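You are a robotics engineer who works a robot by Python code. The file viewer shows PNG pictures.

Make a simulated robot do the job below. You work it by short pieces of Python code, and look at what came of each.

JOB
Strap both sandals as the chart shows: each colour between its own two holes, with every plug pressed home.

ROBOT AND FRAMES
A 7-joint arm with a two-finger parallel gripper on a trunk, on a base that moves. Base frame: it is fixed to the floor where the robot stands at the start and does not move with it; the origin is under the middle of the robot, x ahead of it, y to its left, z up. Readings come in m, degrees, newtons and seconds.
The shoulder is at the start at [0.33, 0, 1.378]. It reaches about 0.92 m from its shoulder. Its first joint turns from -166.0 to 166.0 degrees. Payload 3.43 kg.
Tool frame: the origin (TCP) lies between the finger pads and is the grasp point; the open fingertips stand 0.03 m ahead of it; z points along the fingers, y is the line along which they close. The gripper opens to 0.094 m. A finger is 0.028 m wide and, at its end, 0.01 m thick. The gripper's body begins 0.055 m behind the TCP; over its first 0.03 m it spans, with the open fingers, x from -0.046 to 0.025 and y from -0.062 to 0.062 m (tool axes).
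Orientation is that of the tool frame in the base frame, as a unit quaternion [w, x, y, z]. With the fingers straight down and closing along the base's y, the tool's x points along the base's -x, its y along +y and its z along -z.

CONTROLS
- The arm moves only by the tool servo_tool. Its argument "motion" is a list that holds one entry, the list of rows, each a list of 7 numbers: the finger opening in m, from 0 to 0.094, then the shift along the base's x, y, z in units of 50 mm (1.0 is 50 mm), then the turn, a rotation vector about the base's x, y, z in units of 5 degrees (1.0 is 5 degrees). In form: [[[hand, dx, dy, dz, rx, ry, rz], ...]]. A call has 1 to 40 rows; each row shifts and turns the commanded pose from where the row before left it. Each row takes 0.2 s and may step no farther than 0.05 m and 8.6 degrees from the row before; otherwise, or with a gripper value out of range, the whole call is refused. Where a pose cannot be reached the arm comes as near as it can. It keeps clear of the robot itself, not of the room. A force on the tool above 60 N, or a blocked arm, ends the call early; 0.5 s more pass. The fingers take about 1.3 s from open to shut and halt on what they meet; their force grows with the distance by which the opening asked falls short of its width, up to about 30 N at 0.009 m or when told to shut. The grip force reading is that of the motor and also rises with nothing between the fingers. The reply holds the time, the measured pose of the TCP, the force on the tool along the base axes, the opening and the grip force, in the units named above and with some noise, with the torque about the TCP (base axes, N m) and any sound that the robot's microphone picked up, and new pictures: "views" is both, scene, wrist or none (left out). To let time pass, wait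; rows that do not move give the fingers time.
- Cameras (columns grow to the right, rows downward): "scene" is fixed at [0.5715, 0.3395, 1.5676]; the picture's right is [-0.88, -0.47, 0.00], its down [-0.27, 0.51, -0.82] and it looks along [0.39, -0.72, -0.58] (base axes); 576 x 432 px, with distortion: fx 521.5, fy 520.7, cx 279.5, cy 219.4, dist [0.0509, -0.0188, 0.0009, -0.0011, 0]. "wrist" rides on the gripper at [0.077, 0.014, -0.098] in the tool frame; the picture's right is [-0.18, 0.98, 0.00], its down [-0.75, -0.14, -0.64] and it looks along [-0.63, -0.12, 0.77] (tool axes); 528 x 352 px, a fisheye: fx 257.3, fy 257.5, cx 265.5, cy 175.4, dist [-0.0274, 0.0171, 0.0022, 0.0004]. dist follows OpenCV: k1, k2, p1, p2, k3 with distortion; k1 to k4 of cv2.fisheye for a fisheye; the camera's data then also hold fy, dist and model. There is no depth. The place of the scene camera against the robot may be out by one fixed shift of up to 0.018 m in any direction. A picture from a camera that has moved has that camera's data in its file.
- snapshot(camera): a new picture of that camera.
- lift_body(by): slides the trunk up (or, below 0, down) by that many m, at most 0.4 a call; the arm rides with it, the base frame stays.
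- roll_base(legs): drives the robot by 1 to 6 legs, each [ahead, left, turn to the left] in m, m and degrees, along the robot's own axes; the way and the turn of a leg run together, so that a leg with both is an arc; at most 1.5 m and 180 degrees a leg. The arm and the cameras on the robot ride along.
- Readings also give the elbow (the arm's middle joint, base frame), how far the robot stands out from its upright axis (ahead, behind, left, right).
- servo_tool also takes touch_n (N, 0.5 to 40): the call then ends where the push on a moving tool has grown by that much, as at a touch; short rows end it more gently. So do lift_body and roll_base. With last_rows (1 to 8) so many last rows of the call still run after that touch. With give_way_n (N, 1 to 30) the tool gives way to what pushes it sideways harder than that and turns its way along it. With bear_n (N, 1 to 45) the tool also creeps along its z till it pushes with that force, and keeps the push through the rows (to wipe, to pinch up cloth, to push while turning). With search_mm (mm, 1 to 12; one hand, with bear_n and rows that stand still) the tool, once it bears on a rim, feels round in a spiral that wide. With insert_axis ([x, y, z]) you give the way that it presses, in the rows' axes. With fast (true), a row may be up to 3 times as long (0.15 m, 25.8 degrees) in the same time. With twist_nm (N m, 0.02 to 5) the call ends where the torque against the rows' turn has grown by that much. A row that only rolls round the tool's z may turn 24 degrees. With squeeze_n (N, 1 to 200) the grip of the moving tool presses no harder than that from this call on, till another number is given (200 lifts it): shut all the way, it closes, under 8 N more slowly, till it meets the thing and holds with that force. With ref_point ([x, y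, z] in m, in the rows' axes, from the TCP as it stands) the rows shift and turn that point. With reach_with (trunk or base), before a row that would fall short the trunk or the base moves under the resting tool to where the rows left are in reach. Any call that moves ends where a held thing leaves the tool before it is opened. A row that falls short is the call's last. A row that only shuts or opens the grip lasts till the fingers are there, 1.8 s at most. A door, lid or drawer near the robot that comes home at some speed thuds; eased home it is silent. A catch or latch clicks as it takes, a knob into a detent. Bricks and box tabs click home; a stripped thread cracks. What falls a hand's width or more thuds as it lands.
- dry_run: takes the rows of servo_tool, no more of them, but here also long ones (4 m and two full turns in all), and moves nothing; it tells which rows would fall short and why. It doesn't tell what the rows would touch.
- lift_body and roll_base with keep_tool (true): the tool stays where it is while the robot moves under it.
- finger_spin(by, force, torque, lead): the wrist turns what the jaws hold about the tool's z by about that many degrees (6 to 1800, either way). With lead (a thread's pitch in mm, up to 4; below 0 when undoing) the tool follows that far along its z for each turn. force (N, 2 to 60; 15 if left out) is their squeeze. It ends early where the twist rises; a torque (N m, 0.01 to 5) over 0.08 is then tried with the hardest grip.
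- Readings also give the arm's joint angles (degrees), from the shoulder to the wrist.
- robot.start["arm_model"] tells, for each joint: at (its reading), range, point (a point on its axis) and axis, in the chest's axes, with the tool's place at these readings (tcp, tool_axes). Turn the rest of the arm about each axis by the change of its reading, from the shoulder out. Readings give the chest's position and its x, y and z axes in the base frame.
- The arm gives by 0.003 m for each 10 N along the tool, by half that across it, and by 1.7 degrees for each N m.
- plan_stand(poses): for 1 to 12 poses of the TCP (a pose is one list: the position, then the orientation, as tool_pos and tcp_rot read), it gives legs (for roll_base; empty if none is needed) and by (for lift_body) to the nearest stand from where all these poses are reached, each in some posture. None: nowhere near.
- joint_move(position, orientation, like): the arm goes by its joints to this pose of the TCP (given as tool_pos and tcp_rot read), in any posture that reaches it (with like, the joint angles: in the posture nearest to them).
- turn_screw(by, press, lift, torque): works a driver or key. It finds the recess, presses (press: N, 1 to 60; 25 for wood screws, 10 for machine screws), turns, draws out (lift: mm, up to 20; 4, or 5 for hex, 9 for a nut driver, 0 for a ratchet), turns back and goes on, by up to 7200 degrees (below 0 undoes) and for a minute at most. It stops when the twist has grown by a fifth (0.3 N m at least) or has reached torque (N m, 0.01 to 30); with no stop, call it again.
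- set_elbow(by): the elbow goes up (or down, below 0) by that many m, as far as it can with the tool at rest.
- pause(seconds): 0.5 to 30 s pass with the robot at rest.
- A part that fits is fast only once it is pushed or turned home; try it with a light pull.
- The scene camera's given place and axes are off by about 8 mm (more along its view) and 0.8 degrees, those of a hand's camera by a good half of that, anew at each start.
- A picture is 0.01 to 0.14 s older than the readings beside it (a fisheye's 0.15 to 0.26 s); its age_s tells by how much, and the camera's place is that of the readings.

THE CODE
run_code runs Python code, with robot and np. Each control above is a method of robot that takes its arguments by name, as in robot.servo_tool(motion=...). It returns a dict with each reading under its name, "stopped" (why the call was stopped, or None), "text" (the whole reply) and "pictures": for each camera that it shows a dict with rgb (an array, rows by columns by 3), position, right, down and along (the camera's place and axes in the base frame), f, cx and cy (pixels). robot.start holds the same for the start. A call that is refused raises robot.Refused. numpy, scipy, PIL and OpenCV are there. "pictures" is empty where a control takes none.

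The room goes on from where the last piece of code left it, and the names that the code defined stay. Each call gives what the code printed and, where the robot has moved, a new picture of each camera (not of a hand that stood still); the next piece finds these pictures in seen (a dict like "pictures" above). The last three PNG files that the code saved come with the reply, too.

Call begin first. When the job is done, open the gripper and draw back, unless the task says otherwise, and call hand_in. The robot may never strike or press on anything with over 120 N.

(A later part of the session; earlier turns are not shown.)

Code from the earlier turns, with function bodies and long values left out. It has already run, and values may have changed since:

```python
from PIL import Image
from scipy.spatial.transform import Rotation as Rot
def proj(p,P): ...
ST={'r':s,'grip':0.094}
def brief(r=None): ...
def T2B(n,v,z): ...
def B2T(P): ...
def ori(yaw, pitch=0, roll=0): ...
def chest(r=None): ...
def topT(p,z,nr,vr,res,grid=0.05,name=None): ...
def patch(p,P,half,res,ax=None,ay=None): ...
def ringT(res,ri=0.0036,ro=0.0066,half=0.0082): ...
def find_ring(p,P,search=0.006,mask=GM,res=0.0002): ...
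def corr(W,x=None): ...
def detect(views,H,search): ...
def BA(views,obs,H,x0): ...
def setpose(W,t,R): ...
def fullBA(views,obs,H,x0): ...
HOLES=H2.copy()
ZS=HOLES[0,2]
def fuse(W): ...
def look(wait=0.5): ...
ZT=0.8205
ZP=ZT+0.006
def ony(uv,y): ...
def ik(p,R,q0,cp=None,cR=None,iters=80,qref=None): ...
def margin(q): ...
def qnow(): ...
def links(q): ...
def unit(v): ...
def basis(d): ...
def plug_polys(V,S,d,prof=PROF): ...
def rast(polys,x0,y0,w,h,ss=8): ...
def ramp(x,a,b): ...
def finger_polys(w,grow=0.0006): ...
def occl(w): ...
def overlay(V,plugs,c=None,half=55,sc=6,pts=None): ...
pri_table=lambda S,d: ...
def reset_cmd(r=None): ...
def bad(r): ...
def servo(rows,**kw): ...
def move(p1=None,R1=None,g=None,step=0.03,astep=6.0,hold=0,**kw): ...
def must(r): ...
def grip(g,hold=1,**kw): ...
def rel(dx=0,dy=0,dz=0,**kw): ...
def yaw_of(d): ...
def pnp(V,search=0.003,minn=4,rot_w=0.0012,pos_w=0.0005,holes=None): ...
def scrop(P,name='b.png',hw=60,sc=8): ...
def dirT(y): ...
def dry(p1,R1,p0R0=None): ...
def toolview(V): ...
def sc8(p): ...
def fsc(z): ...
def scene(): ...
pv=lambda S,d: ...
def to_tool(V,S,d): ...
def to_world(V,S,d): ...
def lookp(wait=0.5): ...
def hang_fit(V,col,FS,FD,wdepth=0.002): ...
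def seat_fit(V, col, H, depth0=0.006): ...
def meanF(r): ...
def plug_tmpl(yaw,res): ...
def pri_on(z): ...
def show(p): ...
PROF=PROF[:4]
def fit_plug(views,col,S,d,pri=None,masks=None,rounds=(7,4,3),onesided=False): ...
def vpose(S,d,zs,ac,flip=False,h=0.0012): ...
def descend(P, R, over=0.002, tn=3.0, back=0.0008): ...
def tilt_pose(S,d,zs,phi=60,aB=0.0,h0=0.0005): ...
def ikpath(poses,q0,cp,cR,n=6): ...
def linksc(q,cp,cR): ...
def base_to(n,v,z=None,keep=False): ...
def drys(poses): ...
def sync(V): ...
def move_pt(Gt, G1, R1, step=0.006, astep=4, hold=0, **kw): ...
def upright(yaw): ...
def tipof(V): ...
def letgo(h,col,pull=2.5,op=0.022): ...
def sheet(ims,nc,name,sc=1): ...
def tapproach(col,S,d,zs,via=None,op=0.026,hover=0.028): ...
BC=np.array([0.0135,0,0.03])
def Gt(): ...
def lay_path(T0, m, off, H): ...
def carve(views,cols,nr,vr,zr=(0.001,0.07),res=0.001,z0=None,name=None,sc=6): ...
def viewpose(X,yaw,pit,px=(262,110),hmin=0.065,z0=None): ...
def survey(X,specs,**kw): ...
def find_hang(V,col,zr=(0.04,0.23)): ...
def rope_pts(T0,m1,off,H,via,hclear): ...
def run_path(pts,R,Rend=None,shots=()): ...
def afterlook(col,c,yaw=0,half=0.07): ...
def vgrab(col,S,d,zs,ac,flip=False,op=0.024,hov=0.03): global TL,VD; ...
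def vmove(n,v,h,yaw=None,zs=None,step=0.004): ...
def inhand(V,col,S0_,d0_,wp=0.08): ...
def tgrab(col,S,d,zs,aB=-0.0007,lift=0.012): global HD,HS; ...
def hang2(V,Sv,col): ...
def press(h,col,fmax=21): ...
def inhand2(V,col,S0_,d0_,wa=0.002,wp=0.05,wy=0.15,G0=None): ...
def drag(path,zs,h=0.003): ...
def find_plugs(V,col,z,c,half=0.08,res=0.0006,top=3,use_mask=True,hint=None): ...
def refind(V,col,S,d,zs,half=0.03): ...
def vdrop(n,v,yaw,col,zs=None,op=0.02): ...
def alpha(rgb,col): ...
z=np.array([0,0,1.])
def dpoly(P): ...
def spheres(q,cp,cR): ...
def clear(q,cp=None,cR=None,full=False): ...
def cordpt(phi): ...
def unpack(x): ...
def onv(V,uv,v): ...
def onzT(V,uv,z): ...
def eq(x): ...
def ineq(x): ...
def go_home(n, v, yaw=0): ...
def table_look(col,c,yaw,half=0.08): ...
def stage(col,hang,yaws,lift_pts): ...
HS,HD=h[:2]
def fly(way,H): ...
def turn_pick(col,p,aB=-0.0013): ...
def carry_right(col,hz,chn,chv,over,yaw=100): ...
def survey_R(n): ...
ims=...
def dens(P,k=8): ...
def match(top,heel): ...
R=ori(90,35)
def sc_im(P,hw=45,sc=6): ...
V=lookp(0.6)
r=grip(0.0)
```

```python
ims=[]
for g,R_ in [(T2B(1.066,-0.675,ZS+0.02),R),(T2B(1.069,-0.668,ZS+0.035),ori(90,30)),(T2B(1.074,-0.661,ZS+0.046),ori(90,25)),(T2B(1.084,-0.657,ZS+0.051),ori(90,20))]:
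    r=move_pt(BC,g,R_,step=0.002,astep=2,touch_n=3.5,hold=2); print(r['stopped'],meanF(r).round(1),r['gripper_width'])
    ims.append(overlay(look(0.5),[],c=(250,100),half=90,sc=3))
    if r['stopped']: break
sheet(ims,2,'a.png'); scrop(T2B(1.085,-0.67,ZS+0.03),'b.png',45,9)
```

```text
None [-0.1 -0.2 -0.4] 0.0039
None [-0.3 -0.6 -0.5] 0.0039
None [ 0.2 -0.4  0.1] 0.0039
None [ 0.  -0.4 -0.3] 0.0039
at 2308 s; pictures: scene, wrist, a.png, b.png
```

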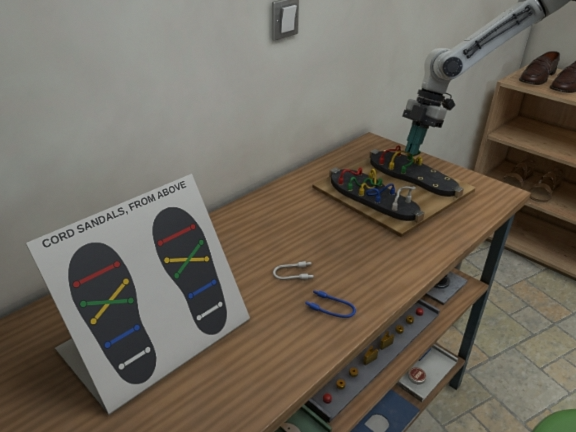

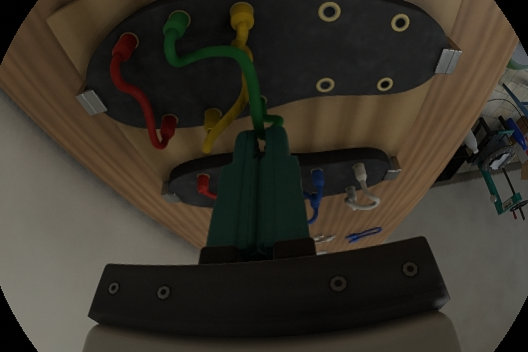

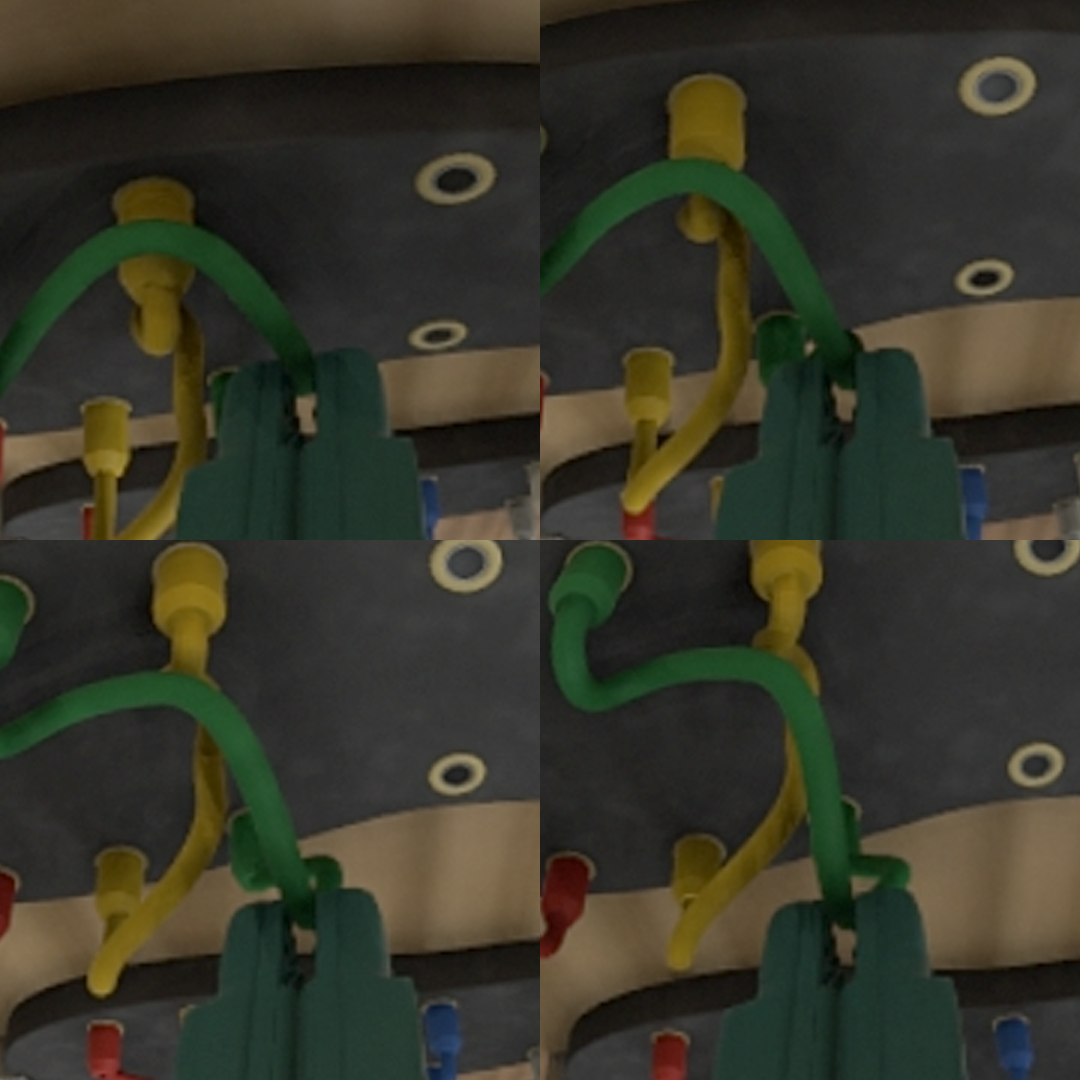

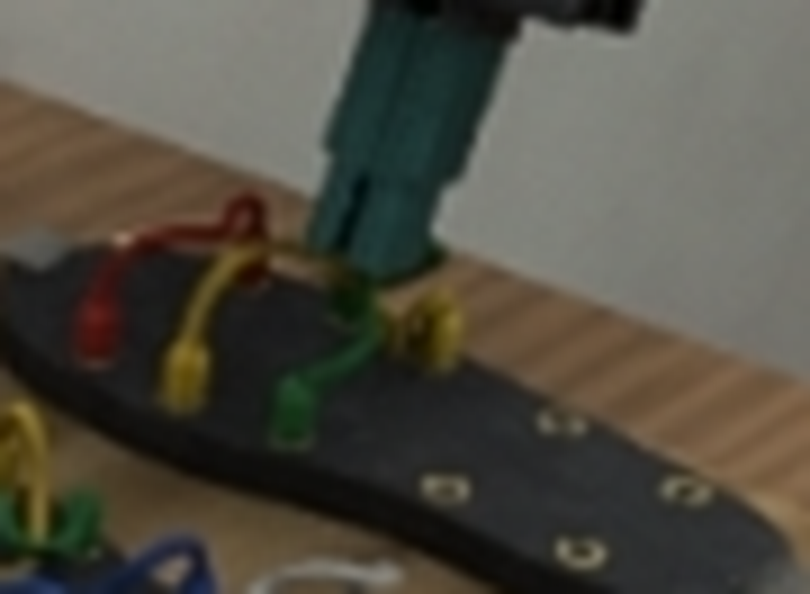

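```python
way=[(T2B(1.092,-0.657,ZS+0.053),ori(115,20)),(T2B(1.10,-0.657,ZS+0.051),ori(140,20))]
print(drys([(g-R_@BC,R_) for g,R_ in way]))
ims=[]
for g,R_ in way:
    r=move_pt(BC,g,R_,step=0.002,astep=2,touch_n=3.5,hold=2); print(r['stopped'],meanF(r).round(1),r['gripper_width'])
    ims.append(overlay(look(0.5),[],c=(250,100),half=90,sc=3))
    if bad(r): break
grip(0.014); must(rel(dz=0.04,step=0.005,touch_n=4)); must(move(T2B(1.09,-0.66,0.99),ori(60,0)))
survey_R(1.08); sheet(ims,2,'a.png')
```

```text
every row is in reach
None [-0.  -0.2 -0. ] 0.0039
None [-0.2 -0.2 -0.3] 0.0039
at 2328 s; pictures: scene, wrist, b.png, c.png, a.png
```

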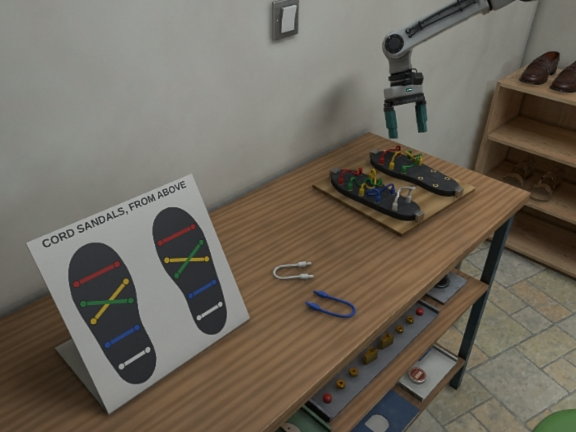

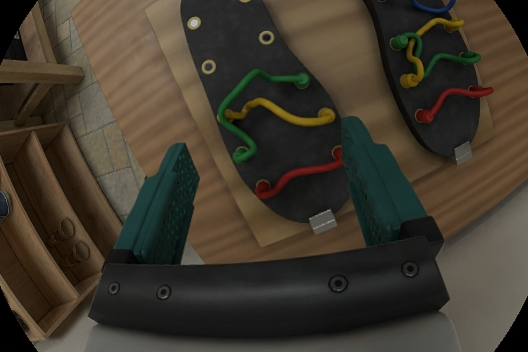

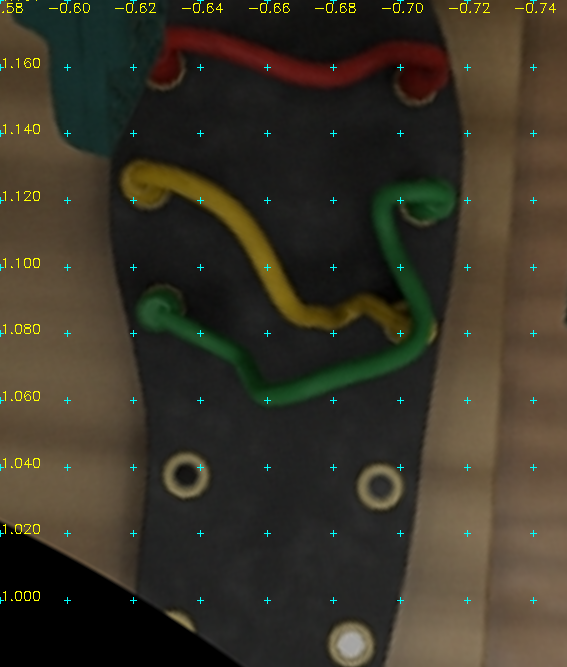

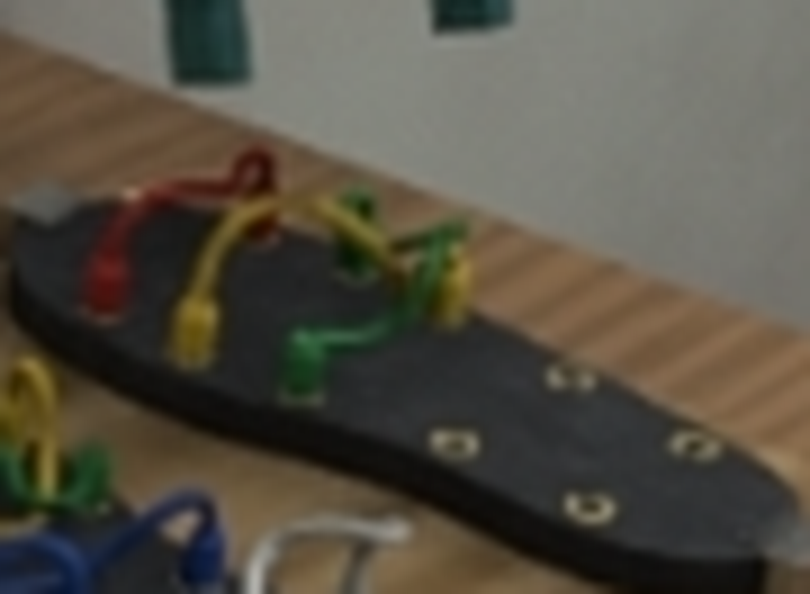

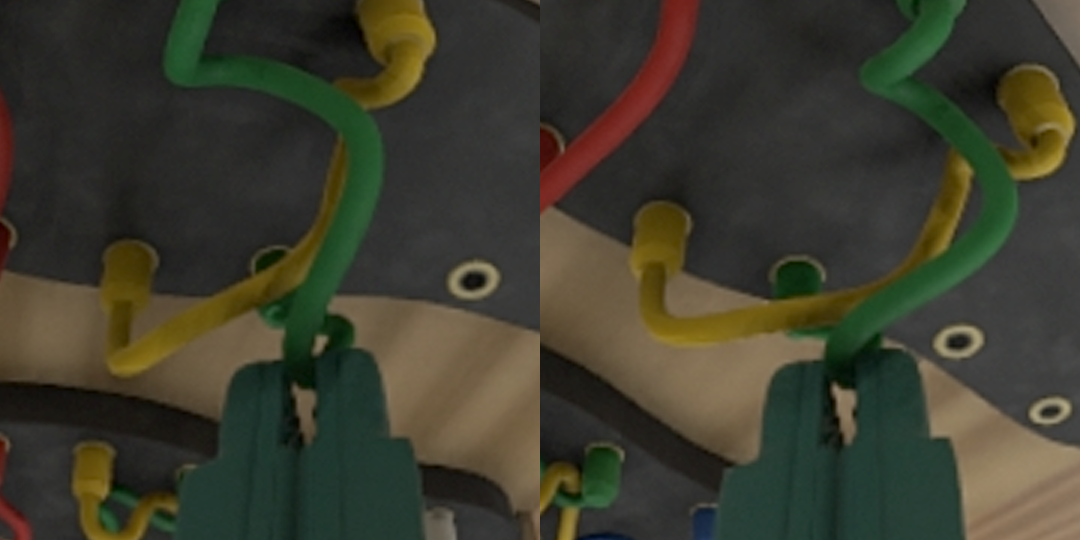

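```python
Vt=lookp(0.5)
X=T2B(1.08,-0.68,ZS+0.02)
P,R=viewpose(X,0,25,px=(262,130),hmin=0.065)
must(move(P,R,g=0.085)); Vh=lookp(0.8); print(Vh['npnp'],Vt['npnp'])
a=overlay(Vt,[],c=(270,115),half=75,sc=6); b=overlay(Vh,[],c=(265,130),half=75,sc=6)
sheet([a,b],2,'a.png')
```

```text
4 3
at 2332 s; pictures: scene, wrist, a.png
```

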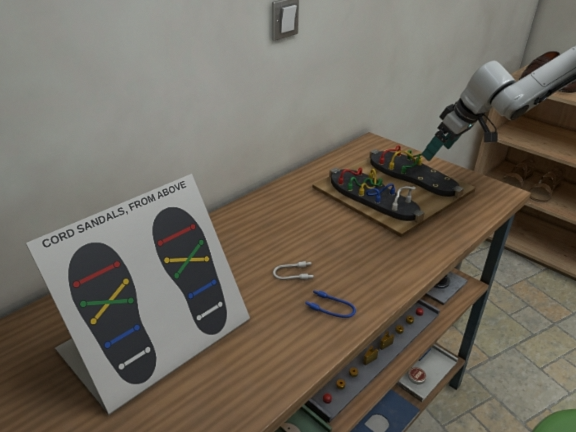

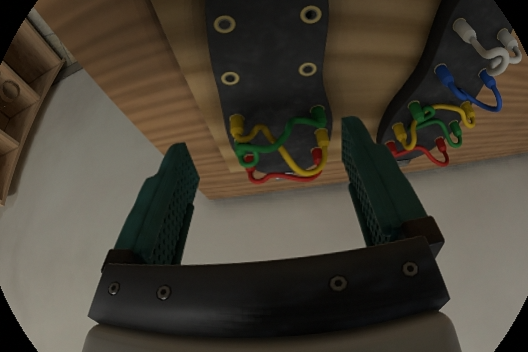

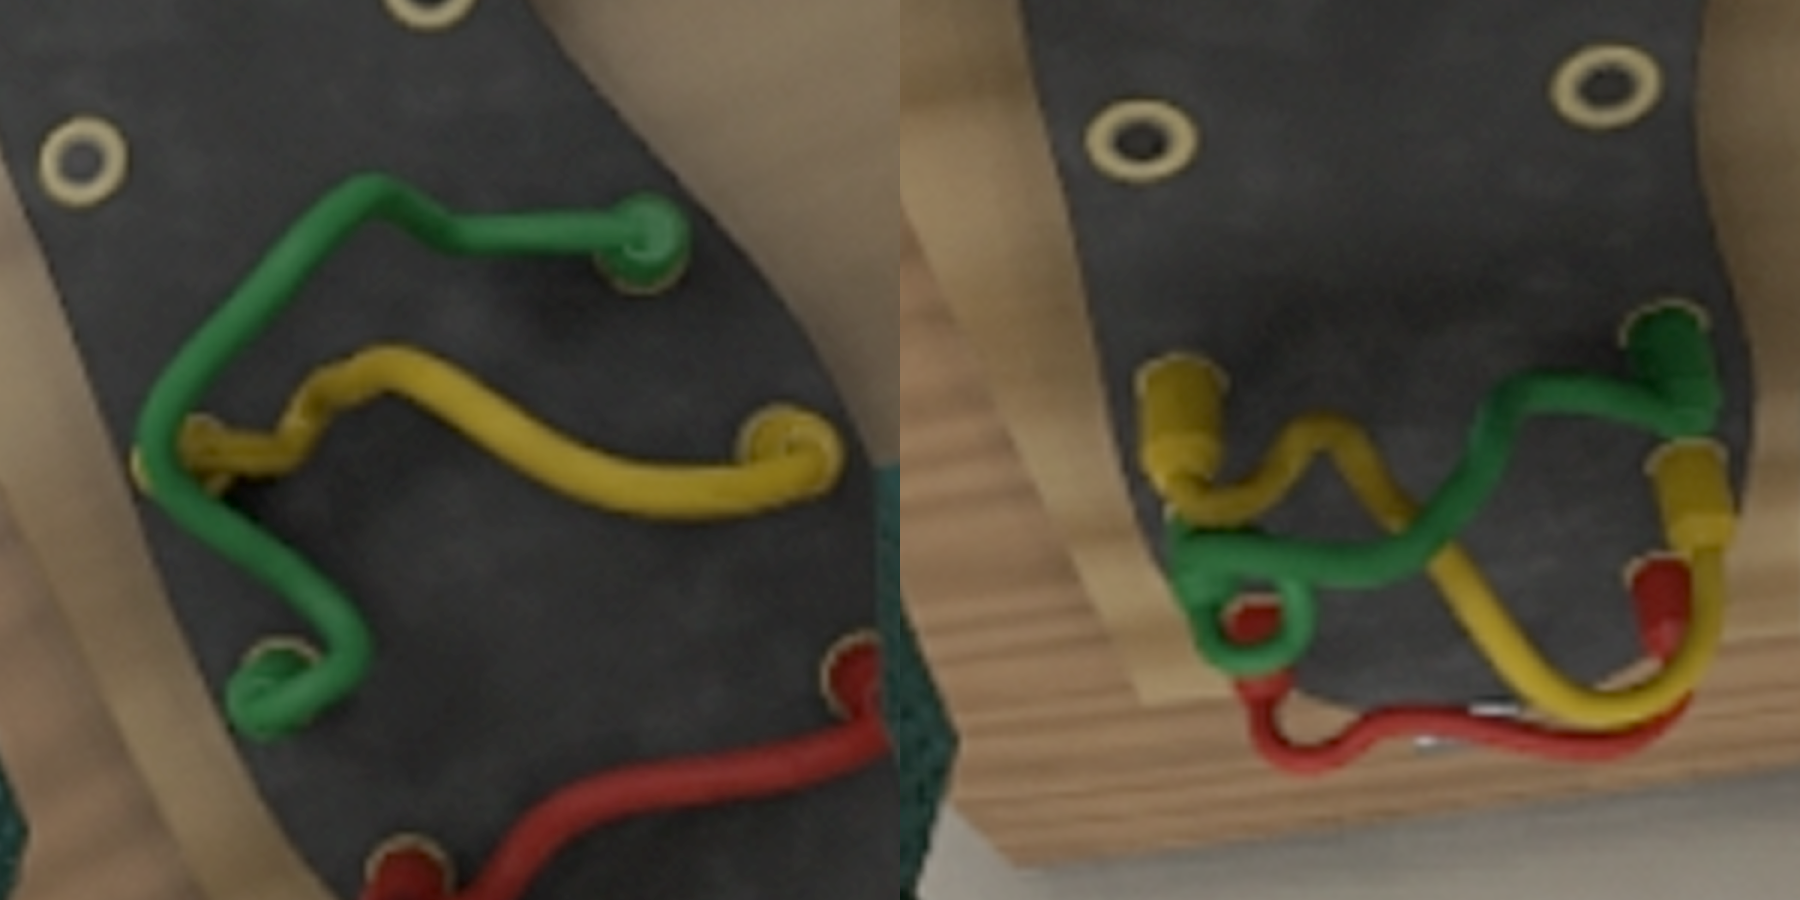

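```python
gt=[(640,235),(540,232),(460,235),(415,210),(375,192),(320,235),(250,305),(190,370),(158,430),(170,485),(230,540),(310,590),(350,640)]
gh=[(1670,410),(1600,397),(1540,390),(1500,420),(1475,480),(1435,535),(1380,565),(1320,563),(1260,555),(1210,550)]
GC=match(gt,gh); print(GC.round(4))
yt=[(800,460),(750,485),(680,495),(600,475),(520,425),(450,380),(400,365),(350,380),(310,415),(280,455),(220,452),(160,465)]
yh=[(1705,630),(1680,680),(1610,710),(1560,690),(1490,610),(1400,515),(1360,460),(1320,428),(1285,460),(1250,495),(1210,505)]
YC=match(yt,yh); print(YC.round(4))
```

```text
[[ 1.087  -0.6307  0.016   0.0002]
 [ 1.0812 -0.6409  0.0165  0.0003]
 [ 1.0776 -0.6487  0.0165  0.0002]
 [ 1.0711 -0.655   0.0255  0.0001]
 [ 1.0691 -0.6596  0.0357  0.0002]
 [ 1.0712 -0.6656  0.0418  0.0002]
 [ 1.0735 -0.6728  0.0436  0.    ]
 [ 1.0754 -0.6811  0.0408  0.0003]
 [ 1.0769 -0.6887  0.0372  0.0002]
 [ 1.0809 -0.6967  0.0327  0.0001]]
[[ 1.1234 -0.6271  0.0331  0.    ]
 [ 1.1225 -0.6326  0.0417  0.    ]
 [ 1.1183 -0.6445  0.0471  0.    ]
 [ 1.1116 -0.6516  0.046   0.0001]
 [ 1.0954 -0.6603  0.04    0.0001]
 [ 1.0878 -0.6709  0.0272  0.0001]
 [ 1.087  -0.6755  0.0173  0.0001]
 [ 1.0874 -0.6809  0.0102  0.0002]
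 [ 1.0903 -0.687   0.0129  0.    ]
 [ 1.0876 -0.6919  0.02    0.0001]
 [ 1.0853 -0.6973  0.0222  0.0001]]
at 2332 s; pictures: none, as the robot has not moved
```

```python
PT=np.array([0.008,0,0.025]); A0=HOLES[17]+0.018*z; u=unit(HOLES[13]-HOLES[17])
def Ru(a): return Rot.from_rotvec(u*np.radians(a)).as_matrix()
R0=Ru(35)@ori(103,15); G0=T2B(1.0745,-0.677,ZS+0.0425)
pre=[(G0-0.05*R0[:,2],R0),(G0-0.02*R0[:,2],R0),(G0,R0)]
sw=[(A0+Ru(-a)@(G0-A0),Ru(-a)@R0) for a in (25,50,65,78)]
poses=[(g-R_@PT,R_) for g,R_ in pre+sw]
t=drys(poses); print(t,[B2T(g-[0,0,ZS]).round(3).tolist() for g,_ in sw])
qq,w=ikpath([ST['cmd']]+poses,qnow(),*chest()); print([clear(q) for q in qq[-2:]],np.degrees(qq[-1]).round(0))
assert 'every row is in reach' in t
grip(0.016)
for g,R_ in pre[:2]: must(move_pt(PT,g,R_,step=0.006,astep=4,touch_n=4))
V=lookp(0.6); sync(V); must(move_pt(PT,G0,R0,step=0.002,touch_n=3.5)); V=lookp(0.6); print(V['npnp'],B2T(V['tool']+V['toolR']@PT-G0))
sheet([overlay(V,[],c=(262,130),half=70,sc=6)],1,'a.png'); scrop(T2B(1.085,-0.67,ZS+0.03),'b.png',45,9)
```

```text
every row is in reach [[1.087, -0.672, 0.053], [1.102, -0.666, 0.057], [1.111, -0.662, 0.056], [1.119, -0.659, 0.053]]
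['chart 0.586 fore, wall 0.074 j6', 'chart 0.567 fore, wall 0.027 j6'] [  25.   67. -108.   45.  101. -101.  -76.]
4 [-0.0002 -0.0003 -0.0008]
at 2345 s; pictures: scene, wrist, a.png, b.png
```

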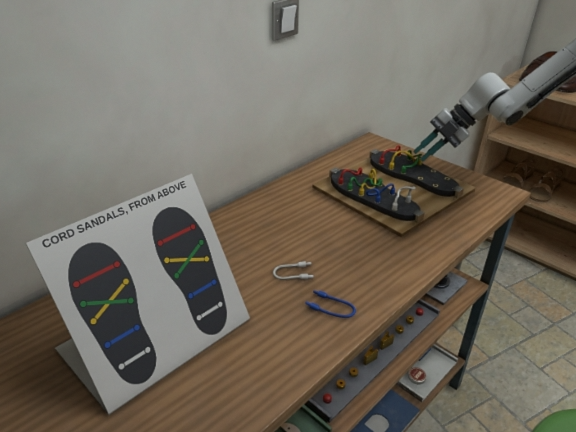

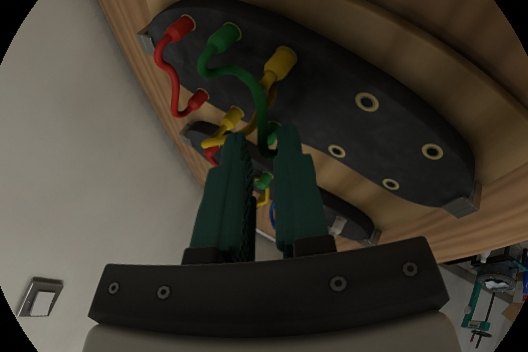

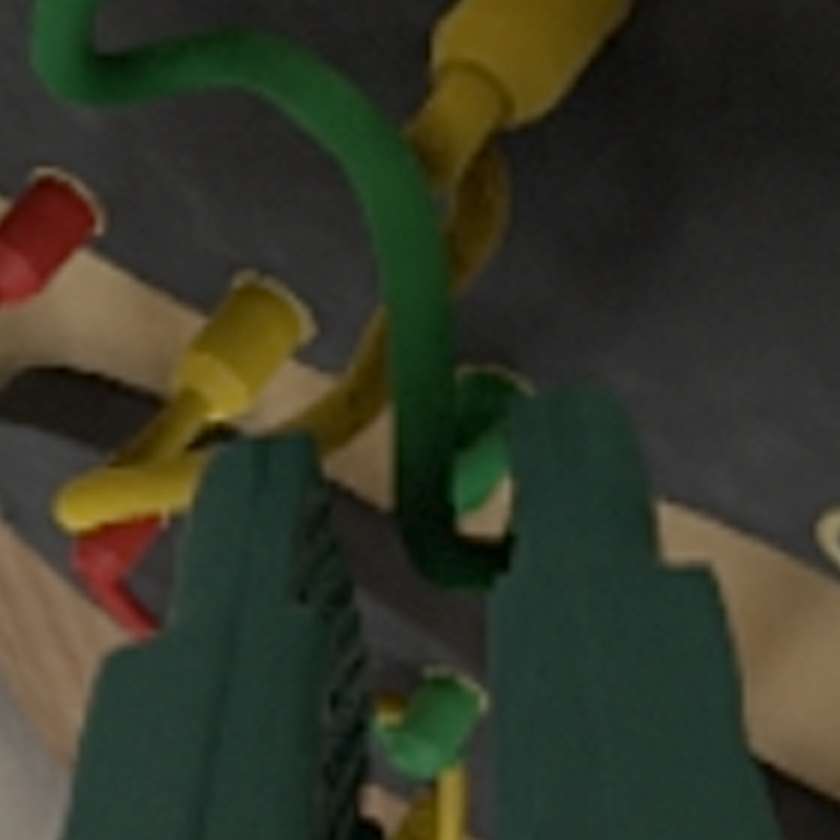

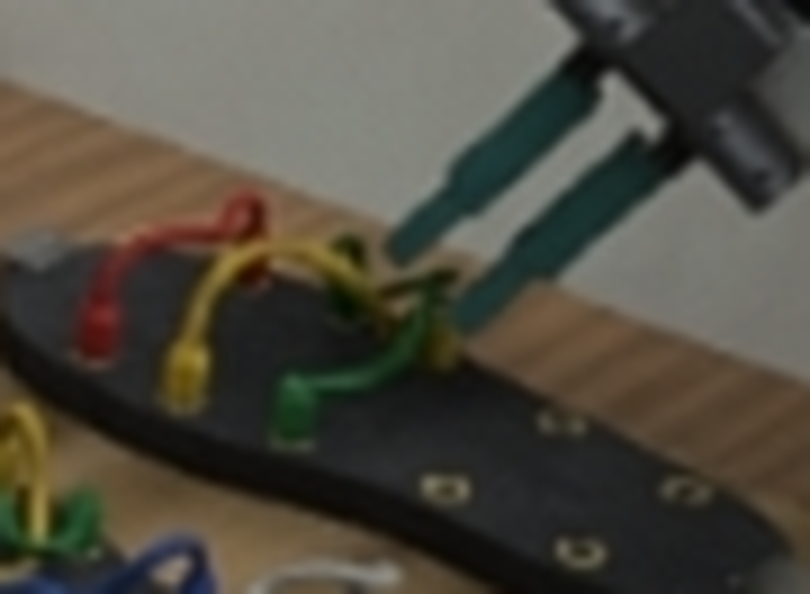

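```python
r=grip(0.0); print('w',r['gripper_width']); assert r['gripper_width']>0.003
ims=[]
for a,b in [(20,20),(40,40),(60,56),(75,65),(88,70)]:
    r=move_pt(PT,A0+Ru(-a)@(G0-A0)*1.0+[0,0,0.002*(a>50)],Ru(-b)@R0,step=0.002,astep=2,touch_n=3.5,hold=2); print(a,r['stopped'],meanF(r).round(1),r['gripper_width'],clear(qnow()))
    if a>=40: ims.append(overlay(look(0.5),[],c=(262,100),half=90,sc=3))
    if bad(r): break
robot.pause(seconds=2)
grip(0.016); must(rel(dz=0.035,step=0.004,touch_n=4)); must(move(T2B(1.09,-0.66,0.99),ori(60,0)))
survey_R(1.08); sheet(ims,2,'a.png')
```

```text
w 0.0044
20 None [-0.3  0.1  0. ] 0.0044 chart 0.659 body, wall 0.219 body
40 None [-0.7 -0.3  0.2] 0.0044 chart 0.633 box, wall 0.175 body
60 None [-0.  -0.2 -0.1] 0.0044 chart 0.600 fore, wall 0.107 j6
75 None [-0.4 -0.6  0.3] 0.0044 chart 0.583 fore, wall 0.067 j6
88 None [-0.8 -0.3 -0.1] 0.0044 chart 0.574 fore, wall 0.046 j6
at 2371 s; pictures: scene, wrist, b.png, c.png, a.png
```

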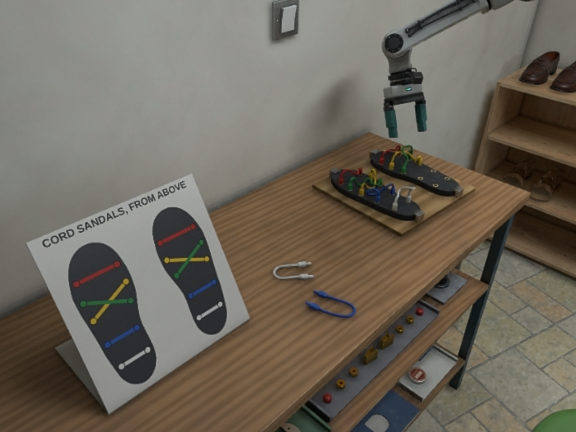

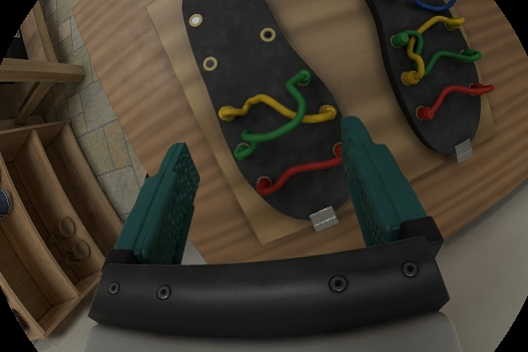

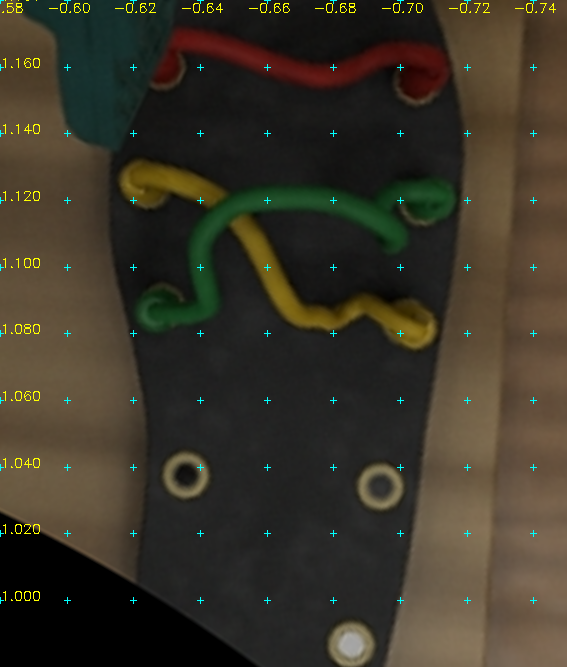

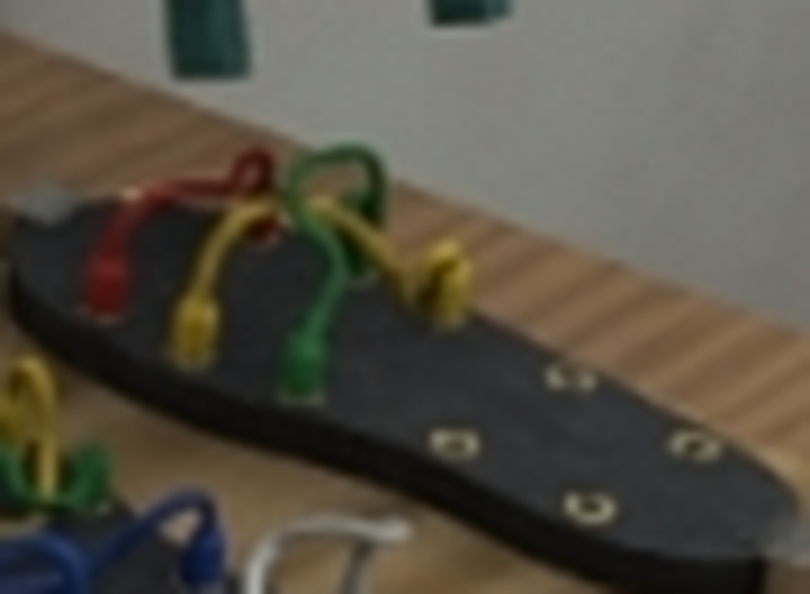

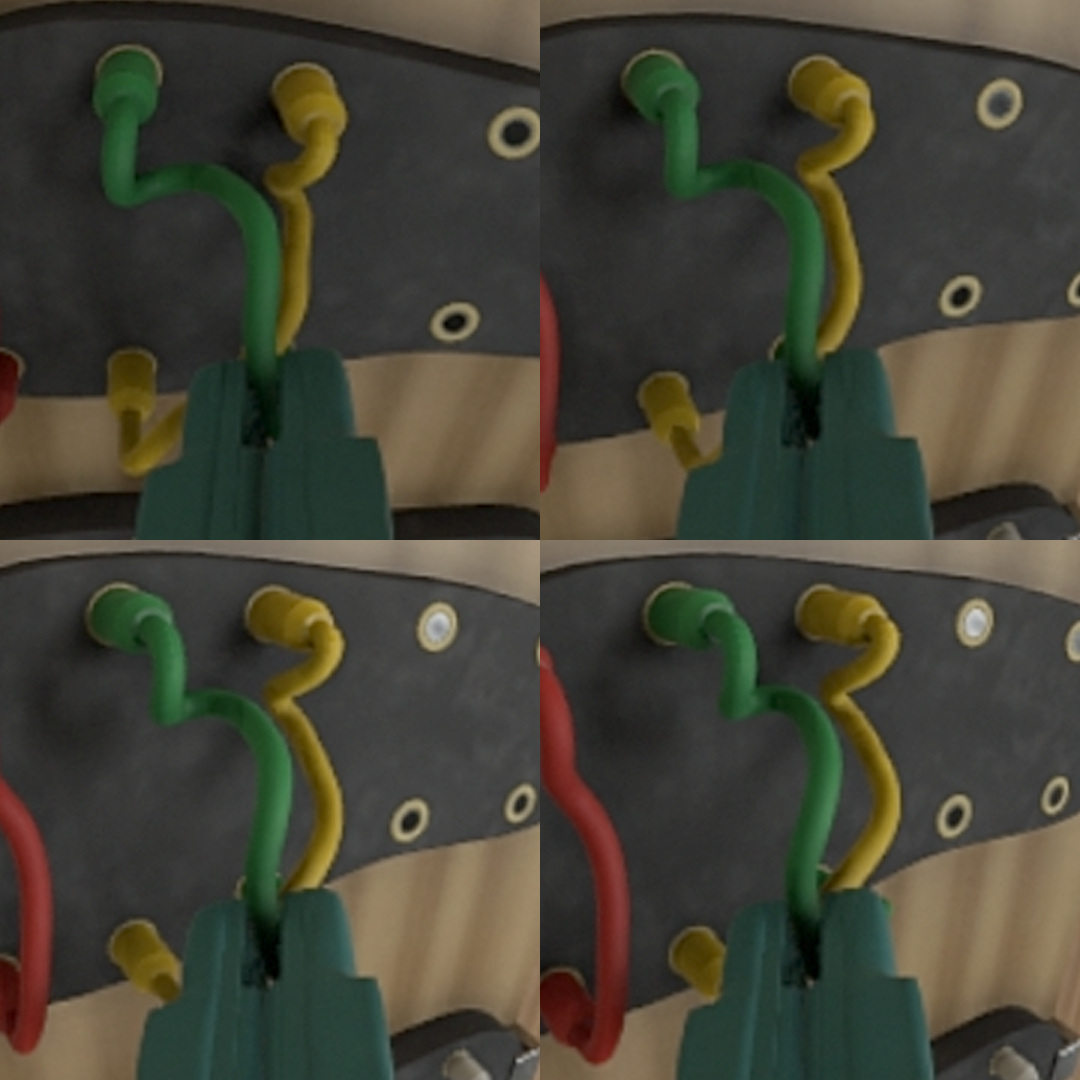

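```python
go_home(0.56,-0.30)
V,L,ims=table_look('blue',T2B(0.935,-0.11,ZP),10,half=0.06); sheet(ims,1,'a.png')
```

```text
chest [ 0.5618 -0.2971  1.385 ]
0.89 ([0.936, -0.0845, 0.8265], 19.4, 0.1, [0.96])
0.88 ([0.9485, -0.1232, 0.8265], 17.5, -0.1, [0.93])
chart 0.103 body, wall 0.320 box [  18.   82. -127.  110.   72.  -59.   88.]
at 2380 s; pictures: scene, wrist, a.png
```

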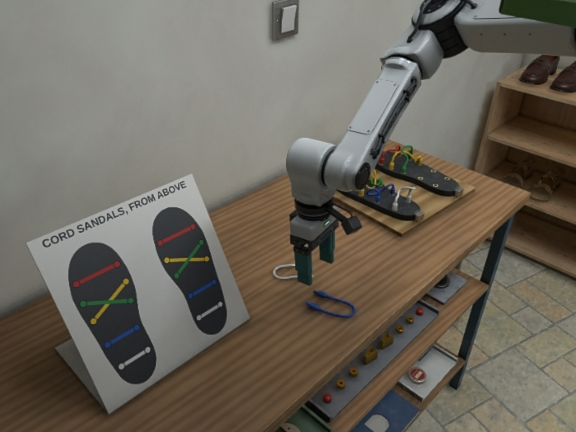

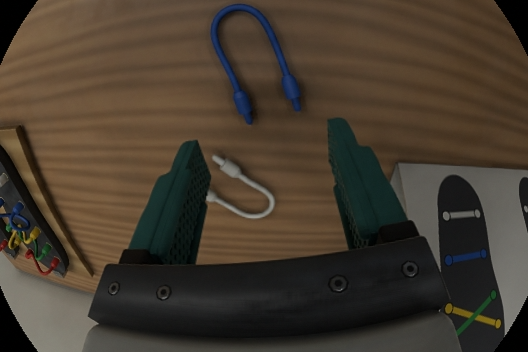

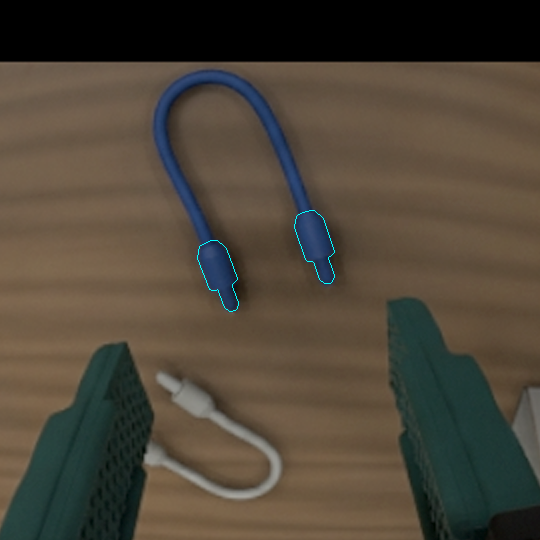

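```python
p=L[1]
ims=vgrab('blue',p[0],p[1],ZT,0.004,flip=False,op=0.024)
p,im2=stage('blue',0.155,[80],[(0.93,-0.128,0.03,18),(0.925,-0.125,0.12,25),(0.925,-0.14,0.195,40),(0.93,-0.2,0.195,60)])
brief(); sheet(ims+im2,3,'a.png')
```

```text
above ([0.9485, -0.1234, 0.8264], 17.1, -0.5, [0.92])
width 0.0103 touch None
chest [ 0.5615 -0.3291  1.4116]
laid ([0.8601, -0.192, 0.8264], 102.8, -0.9, [0.9])
t 2431.8 pos [0.764, -0.4391, 0.8893] F [0.4, 0.2, -1.0] w 0.0216 g 0.0 q [38.7, 63.9, -134.5, 120.7, 42.5, -71.4, 2.5] stop None
   >> mean force: [-0.04, 0.18, -0.4]
at 2432 s; pictures: scene, wrist, a.png
```

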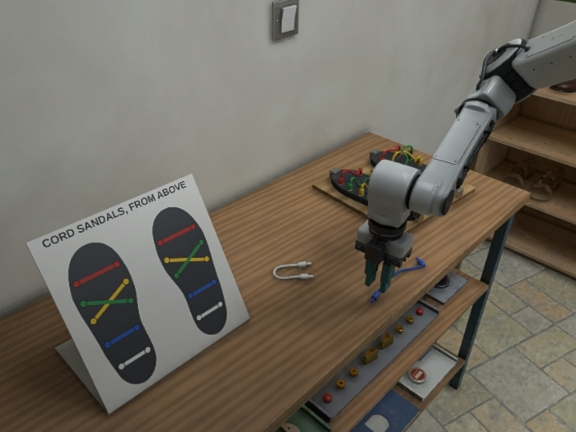

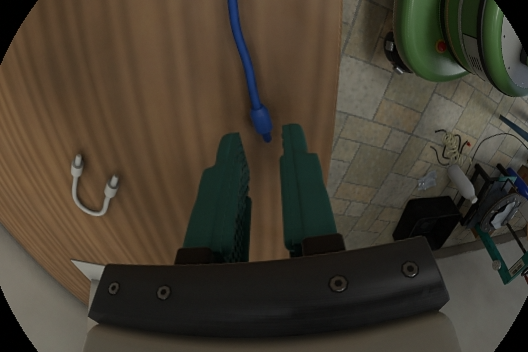

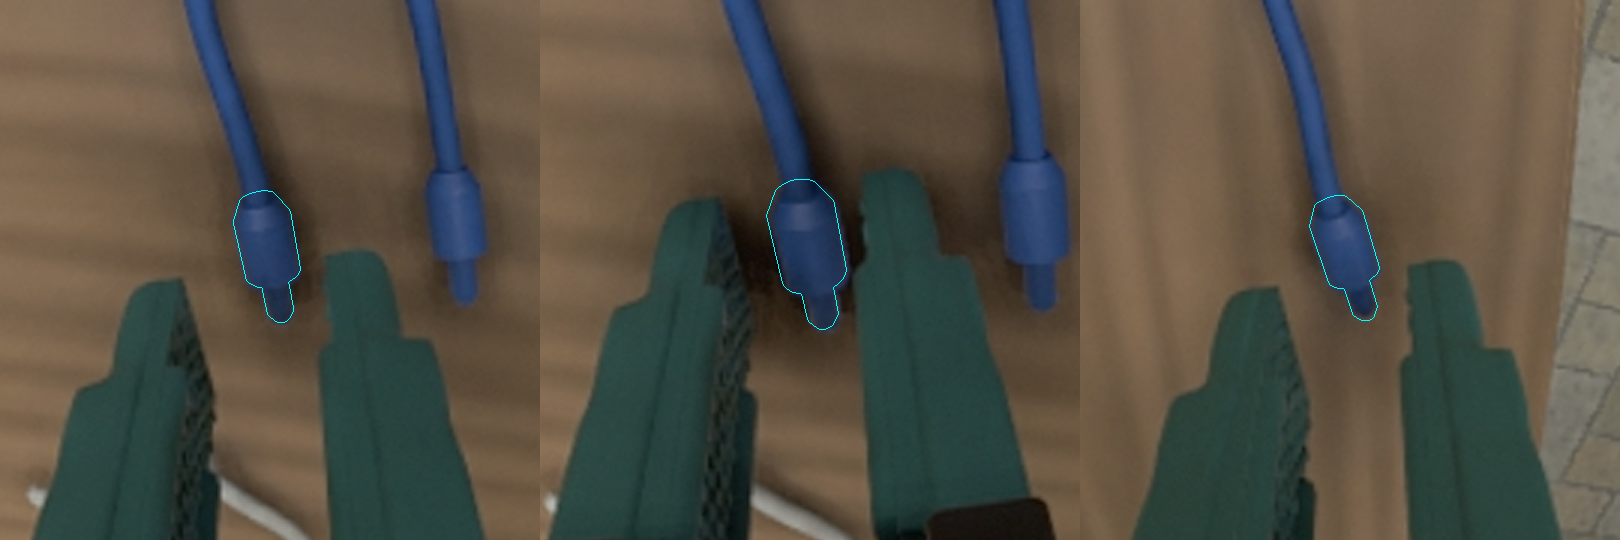

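```python
ims=turn_pick('blue',p); sheet(ims,3,'a.png'); print(HS,HD)
```

```text
chest [ 0.5805 -0.3294  1.4091]
[[0.582, -0.494, 1.076], [0.888, -0.368, 1.082], [0.908, -0.396, 1.027]]
t 2445.4 pos [0.7621, -0.4656, 0.875] F [-0.5, 0.1, -0.2] w 0.0267 g 0.1 q [99.4, 27.4, -121.1, 104.6, 82.4, -79.9, 95.4] stop None
   >> joints allow a turn about the tool's z of: [80.0, -260.0]
([0.8599, -0.1917, 0.8264], 101.3, -0.7, [0.89]) 0
touch dz -0.0007913429510898462
before grip ([0.8604, -0.1914, 0.8249], 101.9, -7.1, [0.94]) along err 0.2 side 1.1 hA 0.2
Traceback (most recent call last):
  File "code174", line 1, in <module>
    ims=turn_pick('blue',p); sheet(ims,3,'a.png'); print(HS,HD)
  File "code151", line 6, in turn_pick
    return ims+tgrab(col,p[0],p[1],ZT,aB=aB)
               ~~~~~^^^^^^^^^^^^^^^^^^^^^^^^
  File "code73", line 21, in tgrab
    sheet([overlay(V,[q[:2]],half=45,sc=8)],1,'a.png'); raise RuntimeError('check the grip')
                                                        ^^^^^^^^^^^^^^^^^^^^^^^^^^^^^^^^^^^^
RuntimeError: check the grip
at 2451 s; pictures: scene, wrist, a.png
```

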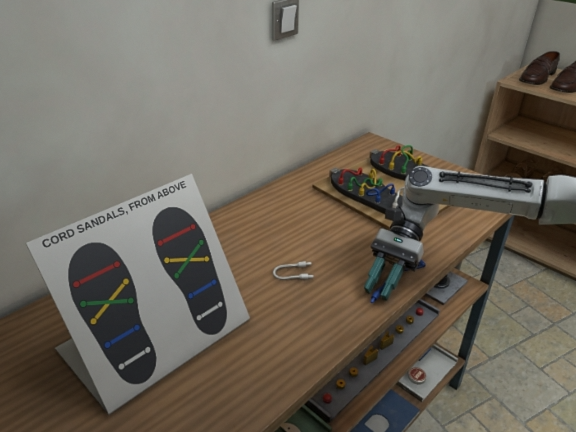

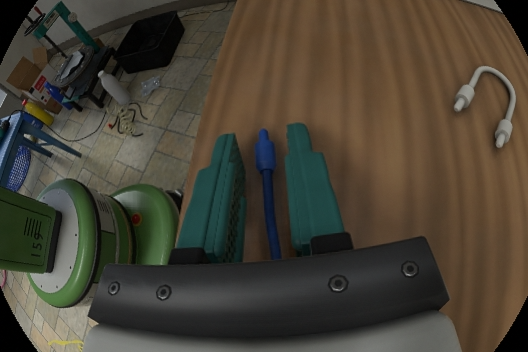

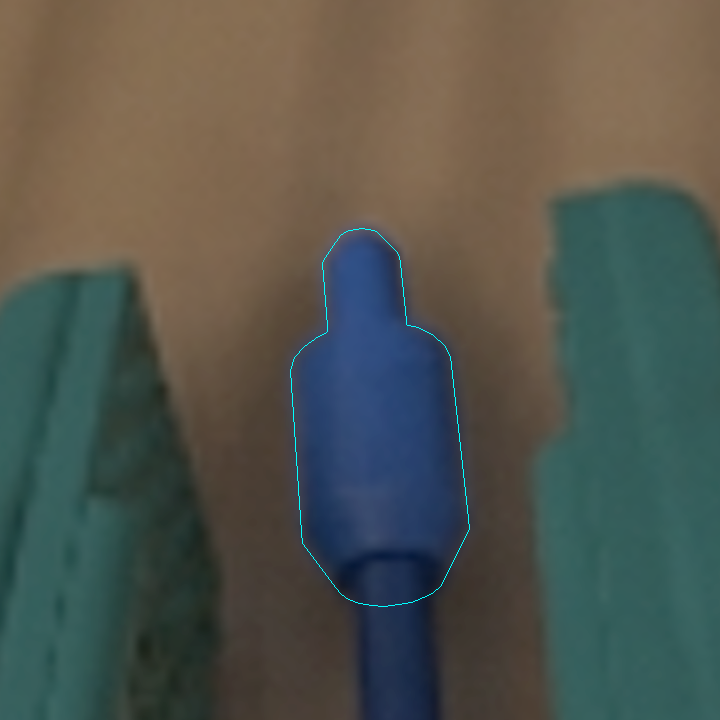

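```python
def rim_overlay(V,S,d,half=45,sc=8):
    im=overlay(V,[(S,d)],half=half,sc=sc); return im
V=lookp()
S1=T2B(0.8604,-0.1914,ZT+0.0059); d1=dirT(101.9)
for pit,w in [(0,0.5),(-11,0.05)]:
    q=fit_plug([V],'blue',S1,unit(d1+[0,0,np.tan(np.radians(pit))]),lambda S,d:[(S[2]-ZT-0.0059)/0.0003,(d[2]-np.sin(np.radians(pit)))/w]); print(show(q))
    c=q[0]-0.018*q[1]; nn=unit(np.cross(q[1],np.cross(z,q[1]))); print('rim top/bottom px',proj(V,np.array([c+0.004*nn,c-0.004*nn])).round(1).tolist())
print(PROF)
c=q[0]-0.018*q[1]
sheet([overlay(V,[q[:2]],half=45,sc=8,pts=[c+0.004*nn,c-0.004*nn])],1,'a.png')
dd=unit(q[1]*[1,1,0]); print('along',(q[0]+0.0013*dd-(V['tool']+V['toolR']@BC))@dd, to_tool(V,q[0],q[1]))
```

```text
([0.8608, -0.1921, 0.8263], 102.4, -11.7, [0.94])
rim top/bottom px [[264.8, 167.1], [267.3, 174.9]]
([0.8608, -0.1921, 0.8263], 102.4, -11.4, [0.94])
rim top/bottom px [[264.8, 167.2], [267.3, 174.9]]
[((-0.012, 0.0018), (-0.01, 0.003)), ((-0.01, 0.003), (0, 0.003)), ((0, 0.006), (0.014, 0.006)), ((0.014, 0.006), (0.018, 0.0038))]
along -0.0006113561619617337 (array([-0.0028, -0.001 ,  0.0371]), array([ 0.3165, -0.0179,  0.9484]))
at 2451 s; pictures: scene, wrist, a.png
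```

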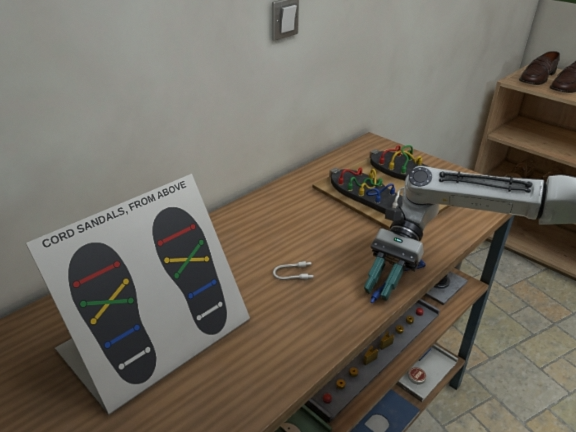

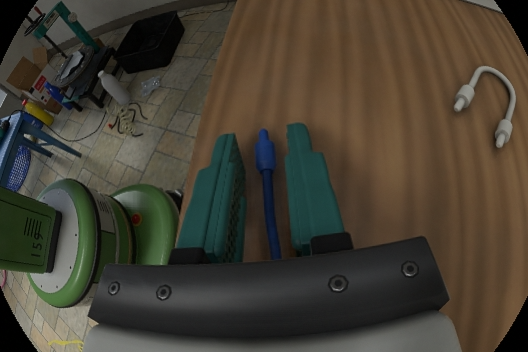

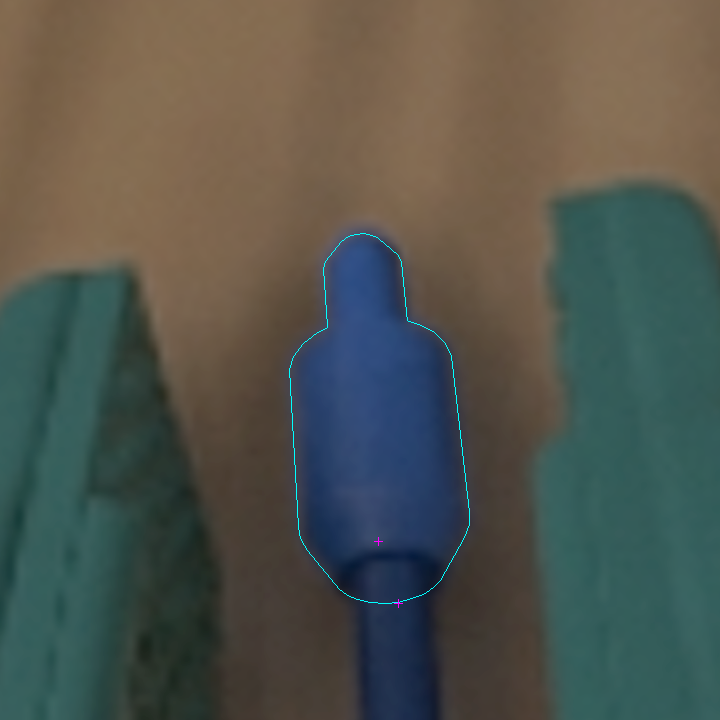

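```python
r=grip(0.0); print('width',r['gripper_width'])
S0_,d0_=to_tool(V,q[0],q[1]); S0_[1]=0; d0_=unit([d0_[0]+0.01,0,d0_[2]])
must(rel(dz=0.012,step=0.004)); V2=lookp(); h=inhand(V2,'blue',S0_,d0_,0.04); print(h,np.degrees(np.arctan2(h[1][0],h[1][2])))
HS,HD=h[:2]; im0=overlay(toolview(V2),[(HS,HD)],half=45,sc=6)
carry_right('blue',0.225,0.62,-0.57,T2B(0.99,-0.668,ZS+0.18),yaw=90)
V=lookp(0.8); sync(V); print(V['npnp'])
f,off=hang2(V,scene(),'blue'); print(B2T(off))
sheet([im0,overlay(V,[f[:2]],half=90,sc=3),overlay(toolview(V),[(HS,HD)],half=45,sc=6)],3,'a.png'); scrop(f[0]+[0,0,0.06],'b.png',60,7)
```

```text
width 0.0106
(array([-0.0031, -0.0003,  0.0372]), array([ 0.3035, -0.0198,  0.9526]), [0.84]) 17.673208033672264
every row is in reach
chest [ 0.6202 -0.565   1.4105]
t 2470.9 pos [0.7475, -0.9412, 1.0554] F [-1.6, -0.4, -0.5] w 0.0106 g 29.4 q [80.7, 81.4, -111.2, 126.7, 83.6, -66.3, -44.4] stop None
   >> mean force: [-0.08, -0.18, -0.2] | joints allow a turn about the tool's z of: [220.0, -120.0]
[[0.71, -0.92, 1.34], [0.95, -0.7, 1.26], [0.99, -0.74, 1.25]]
4
scene score [0.548 0.009]
[ 0.0065  0.0222 -0.1434]
at 2475 s; pictures: scene, wrist, a.png, b.png
```

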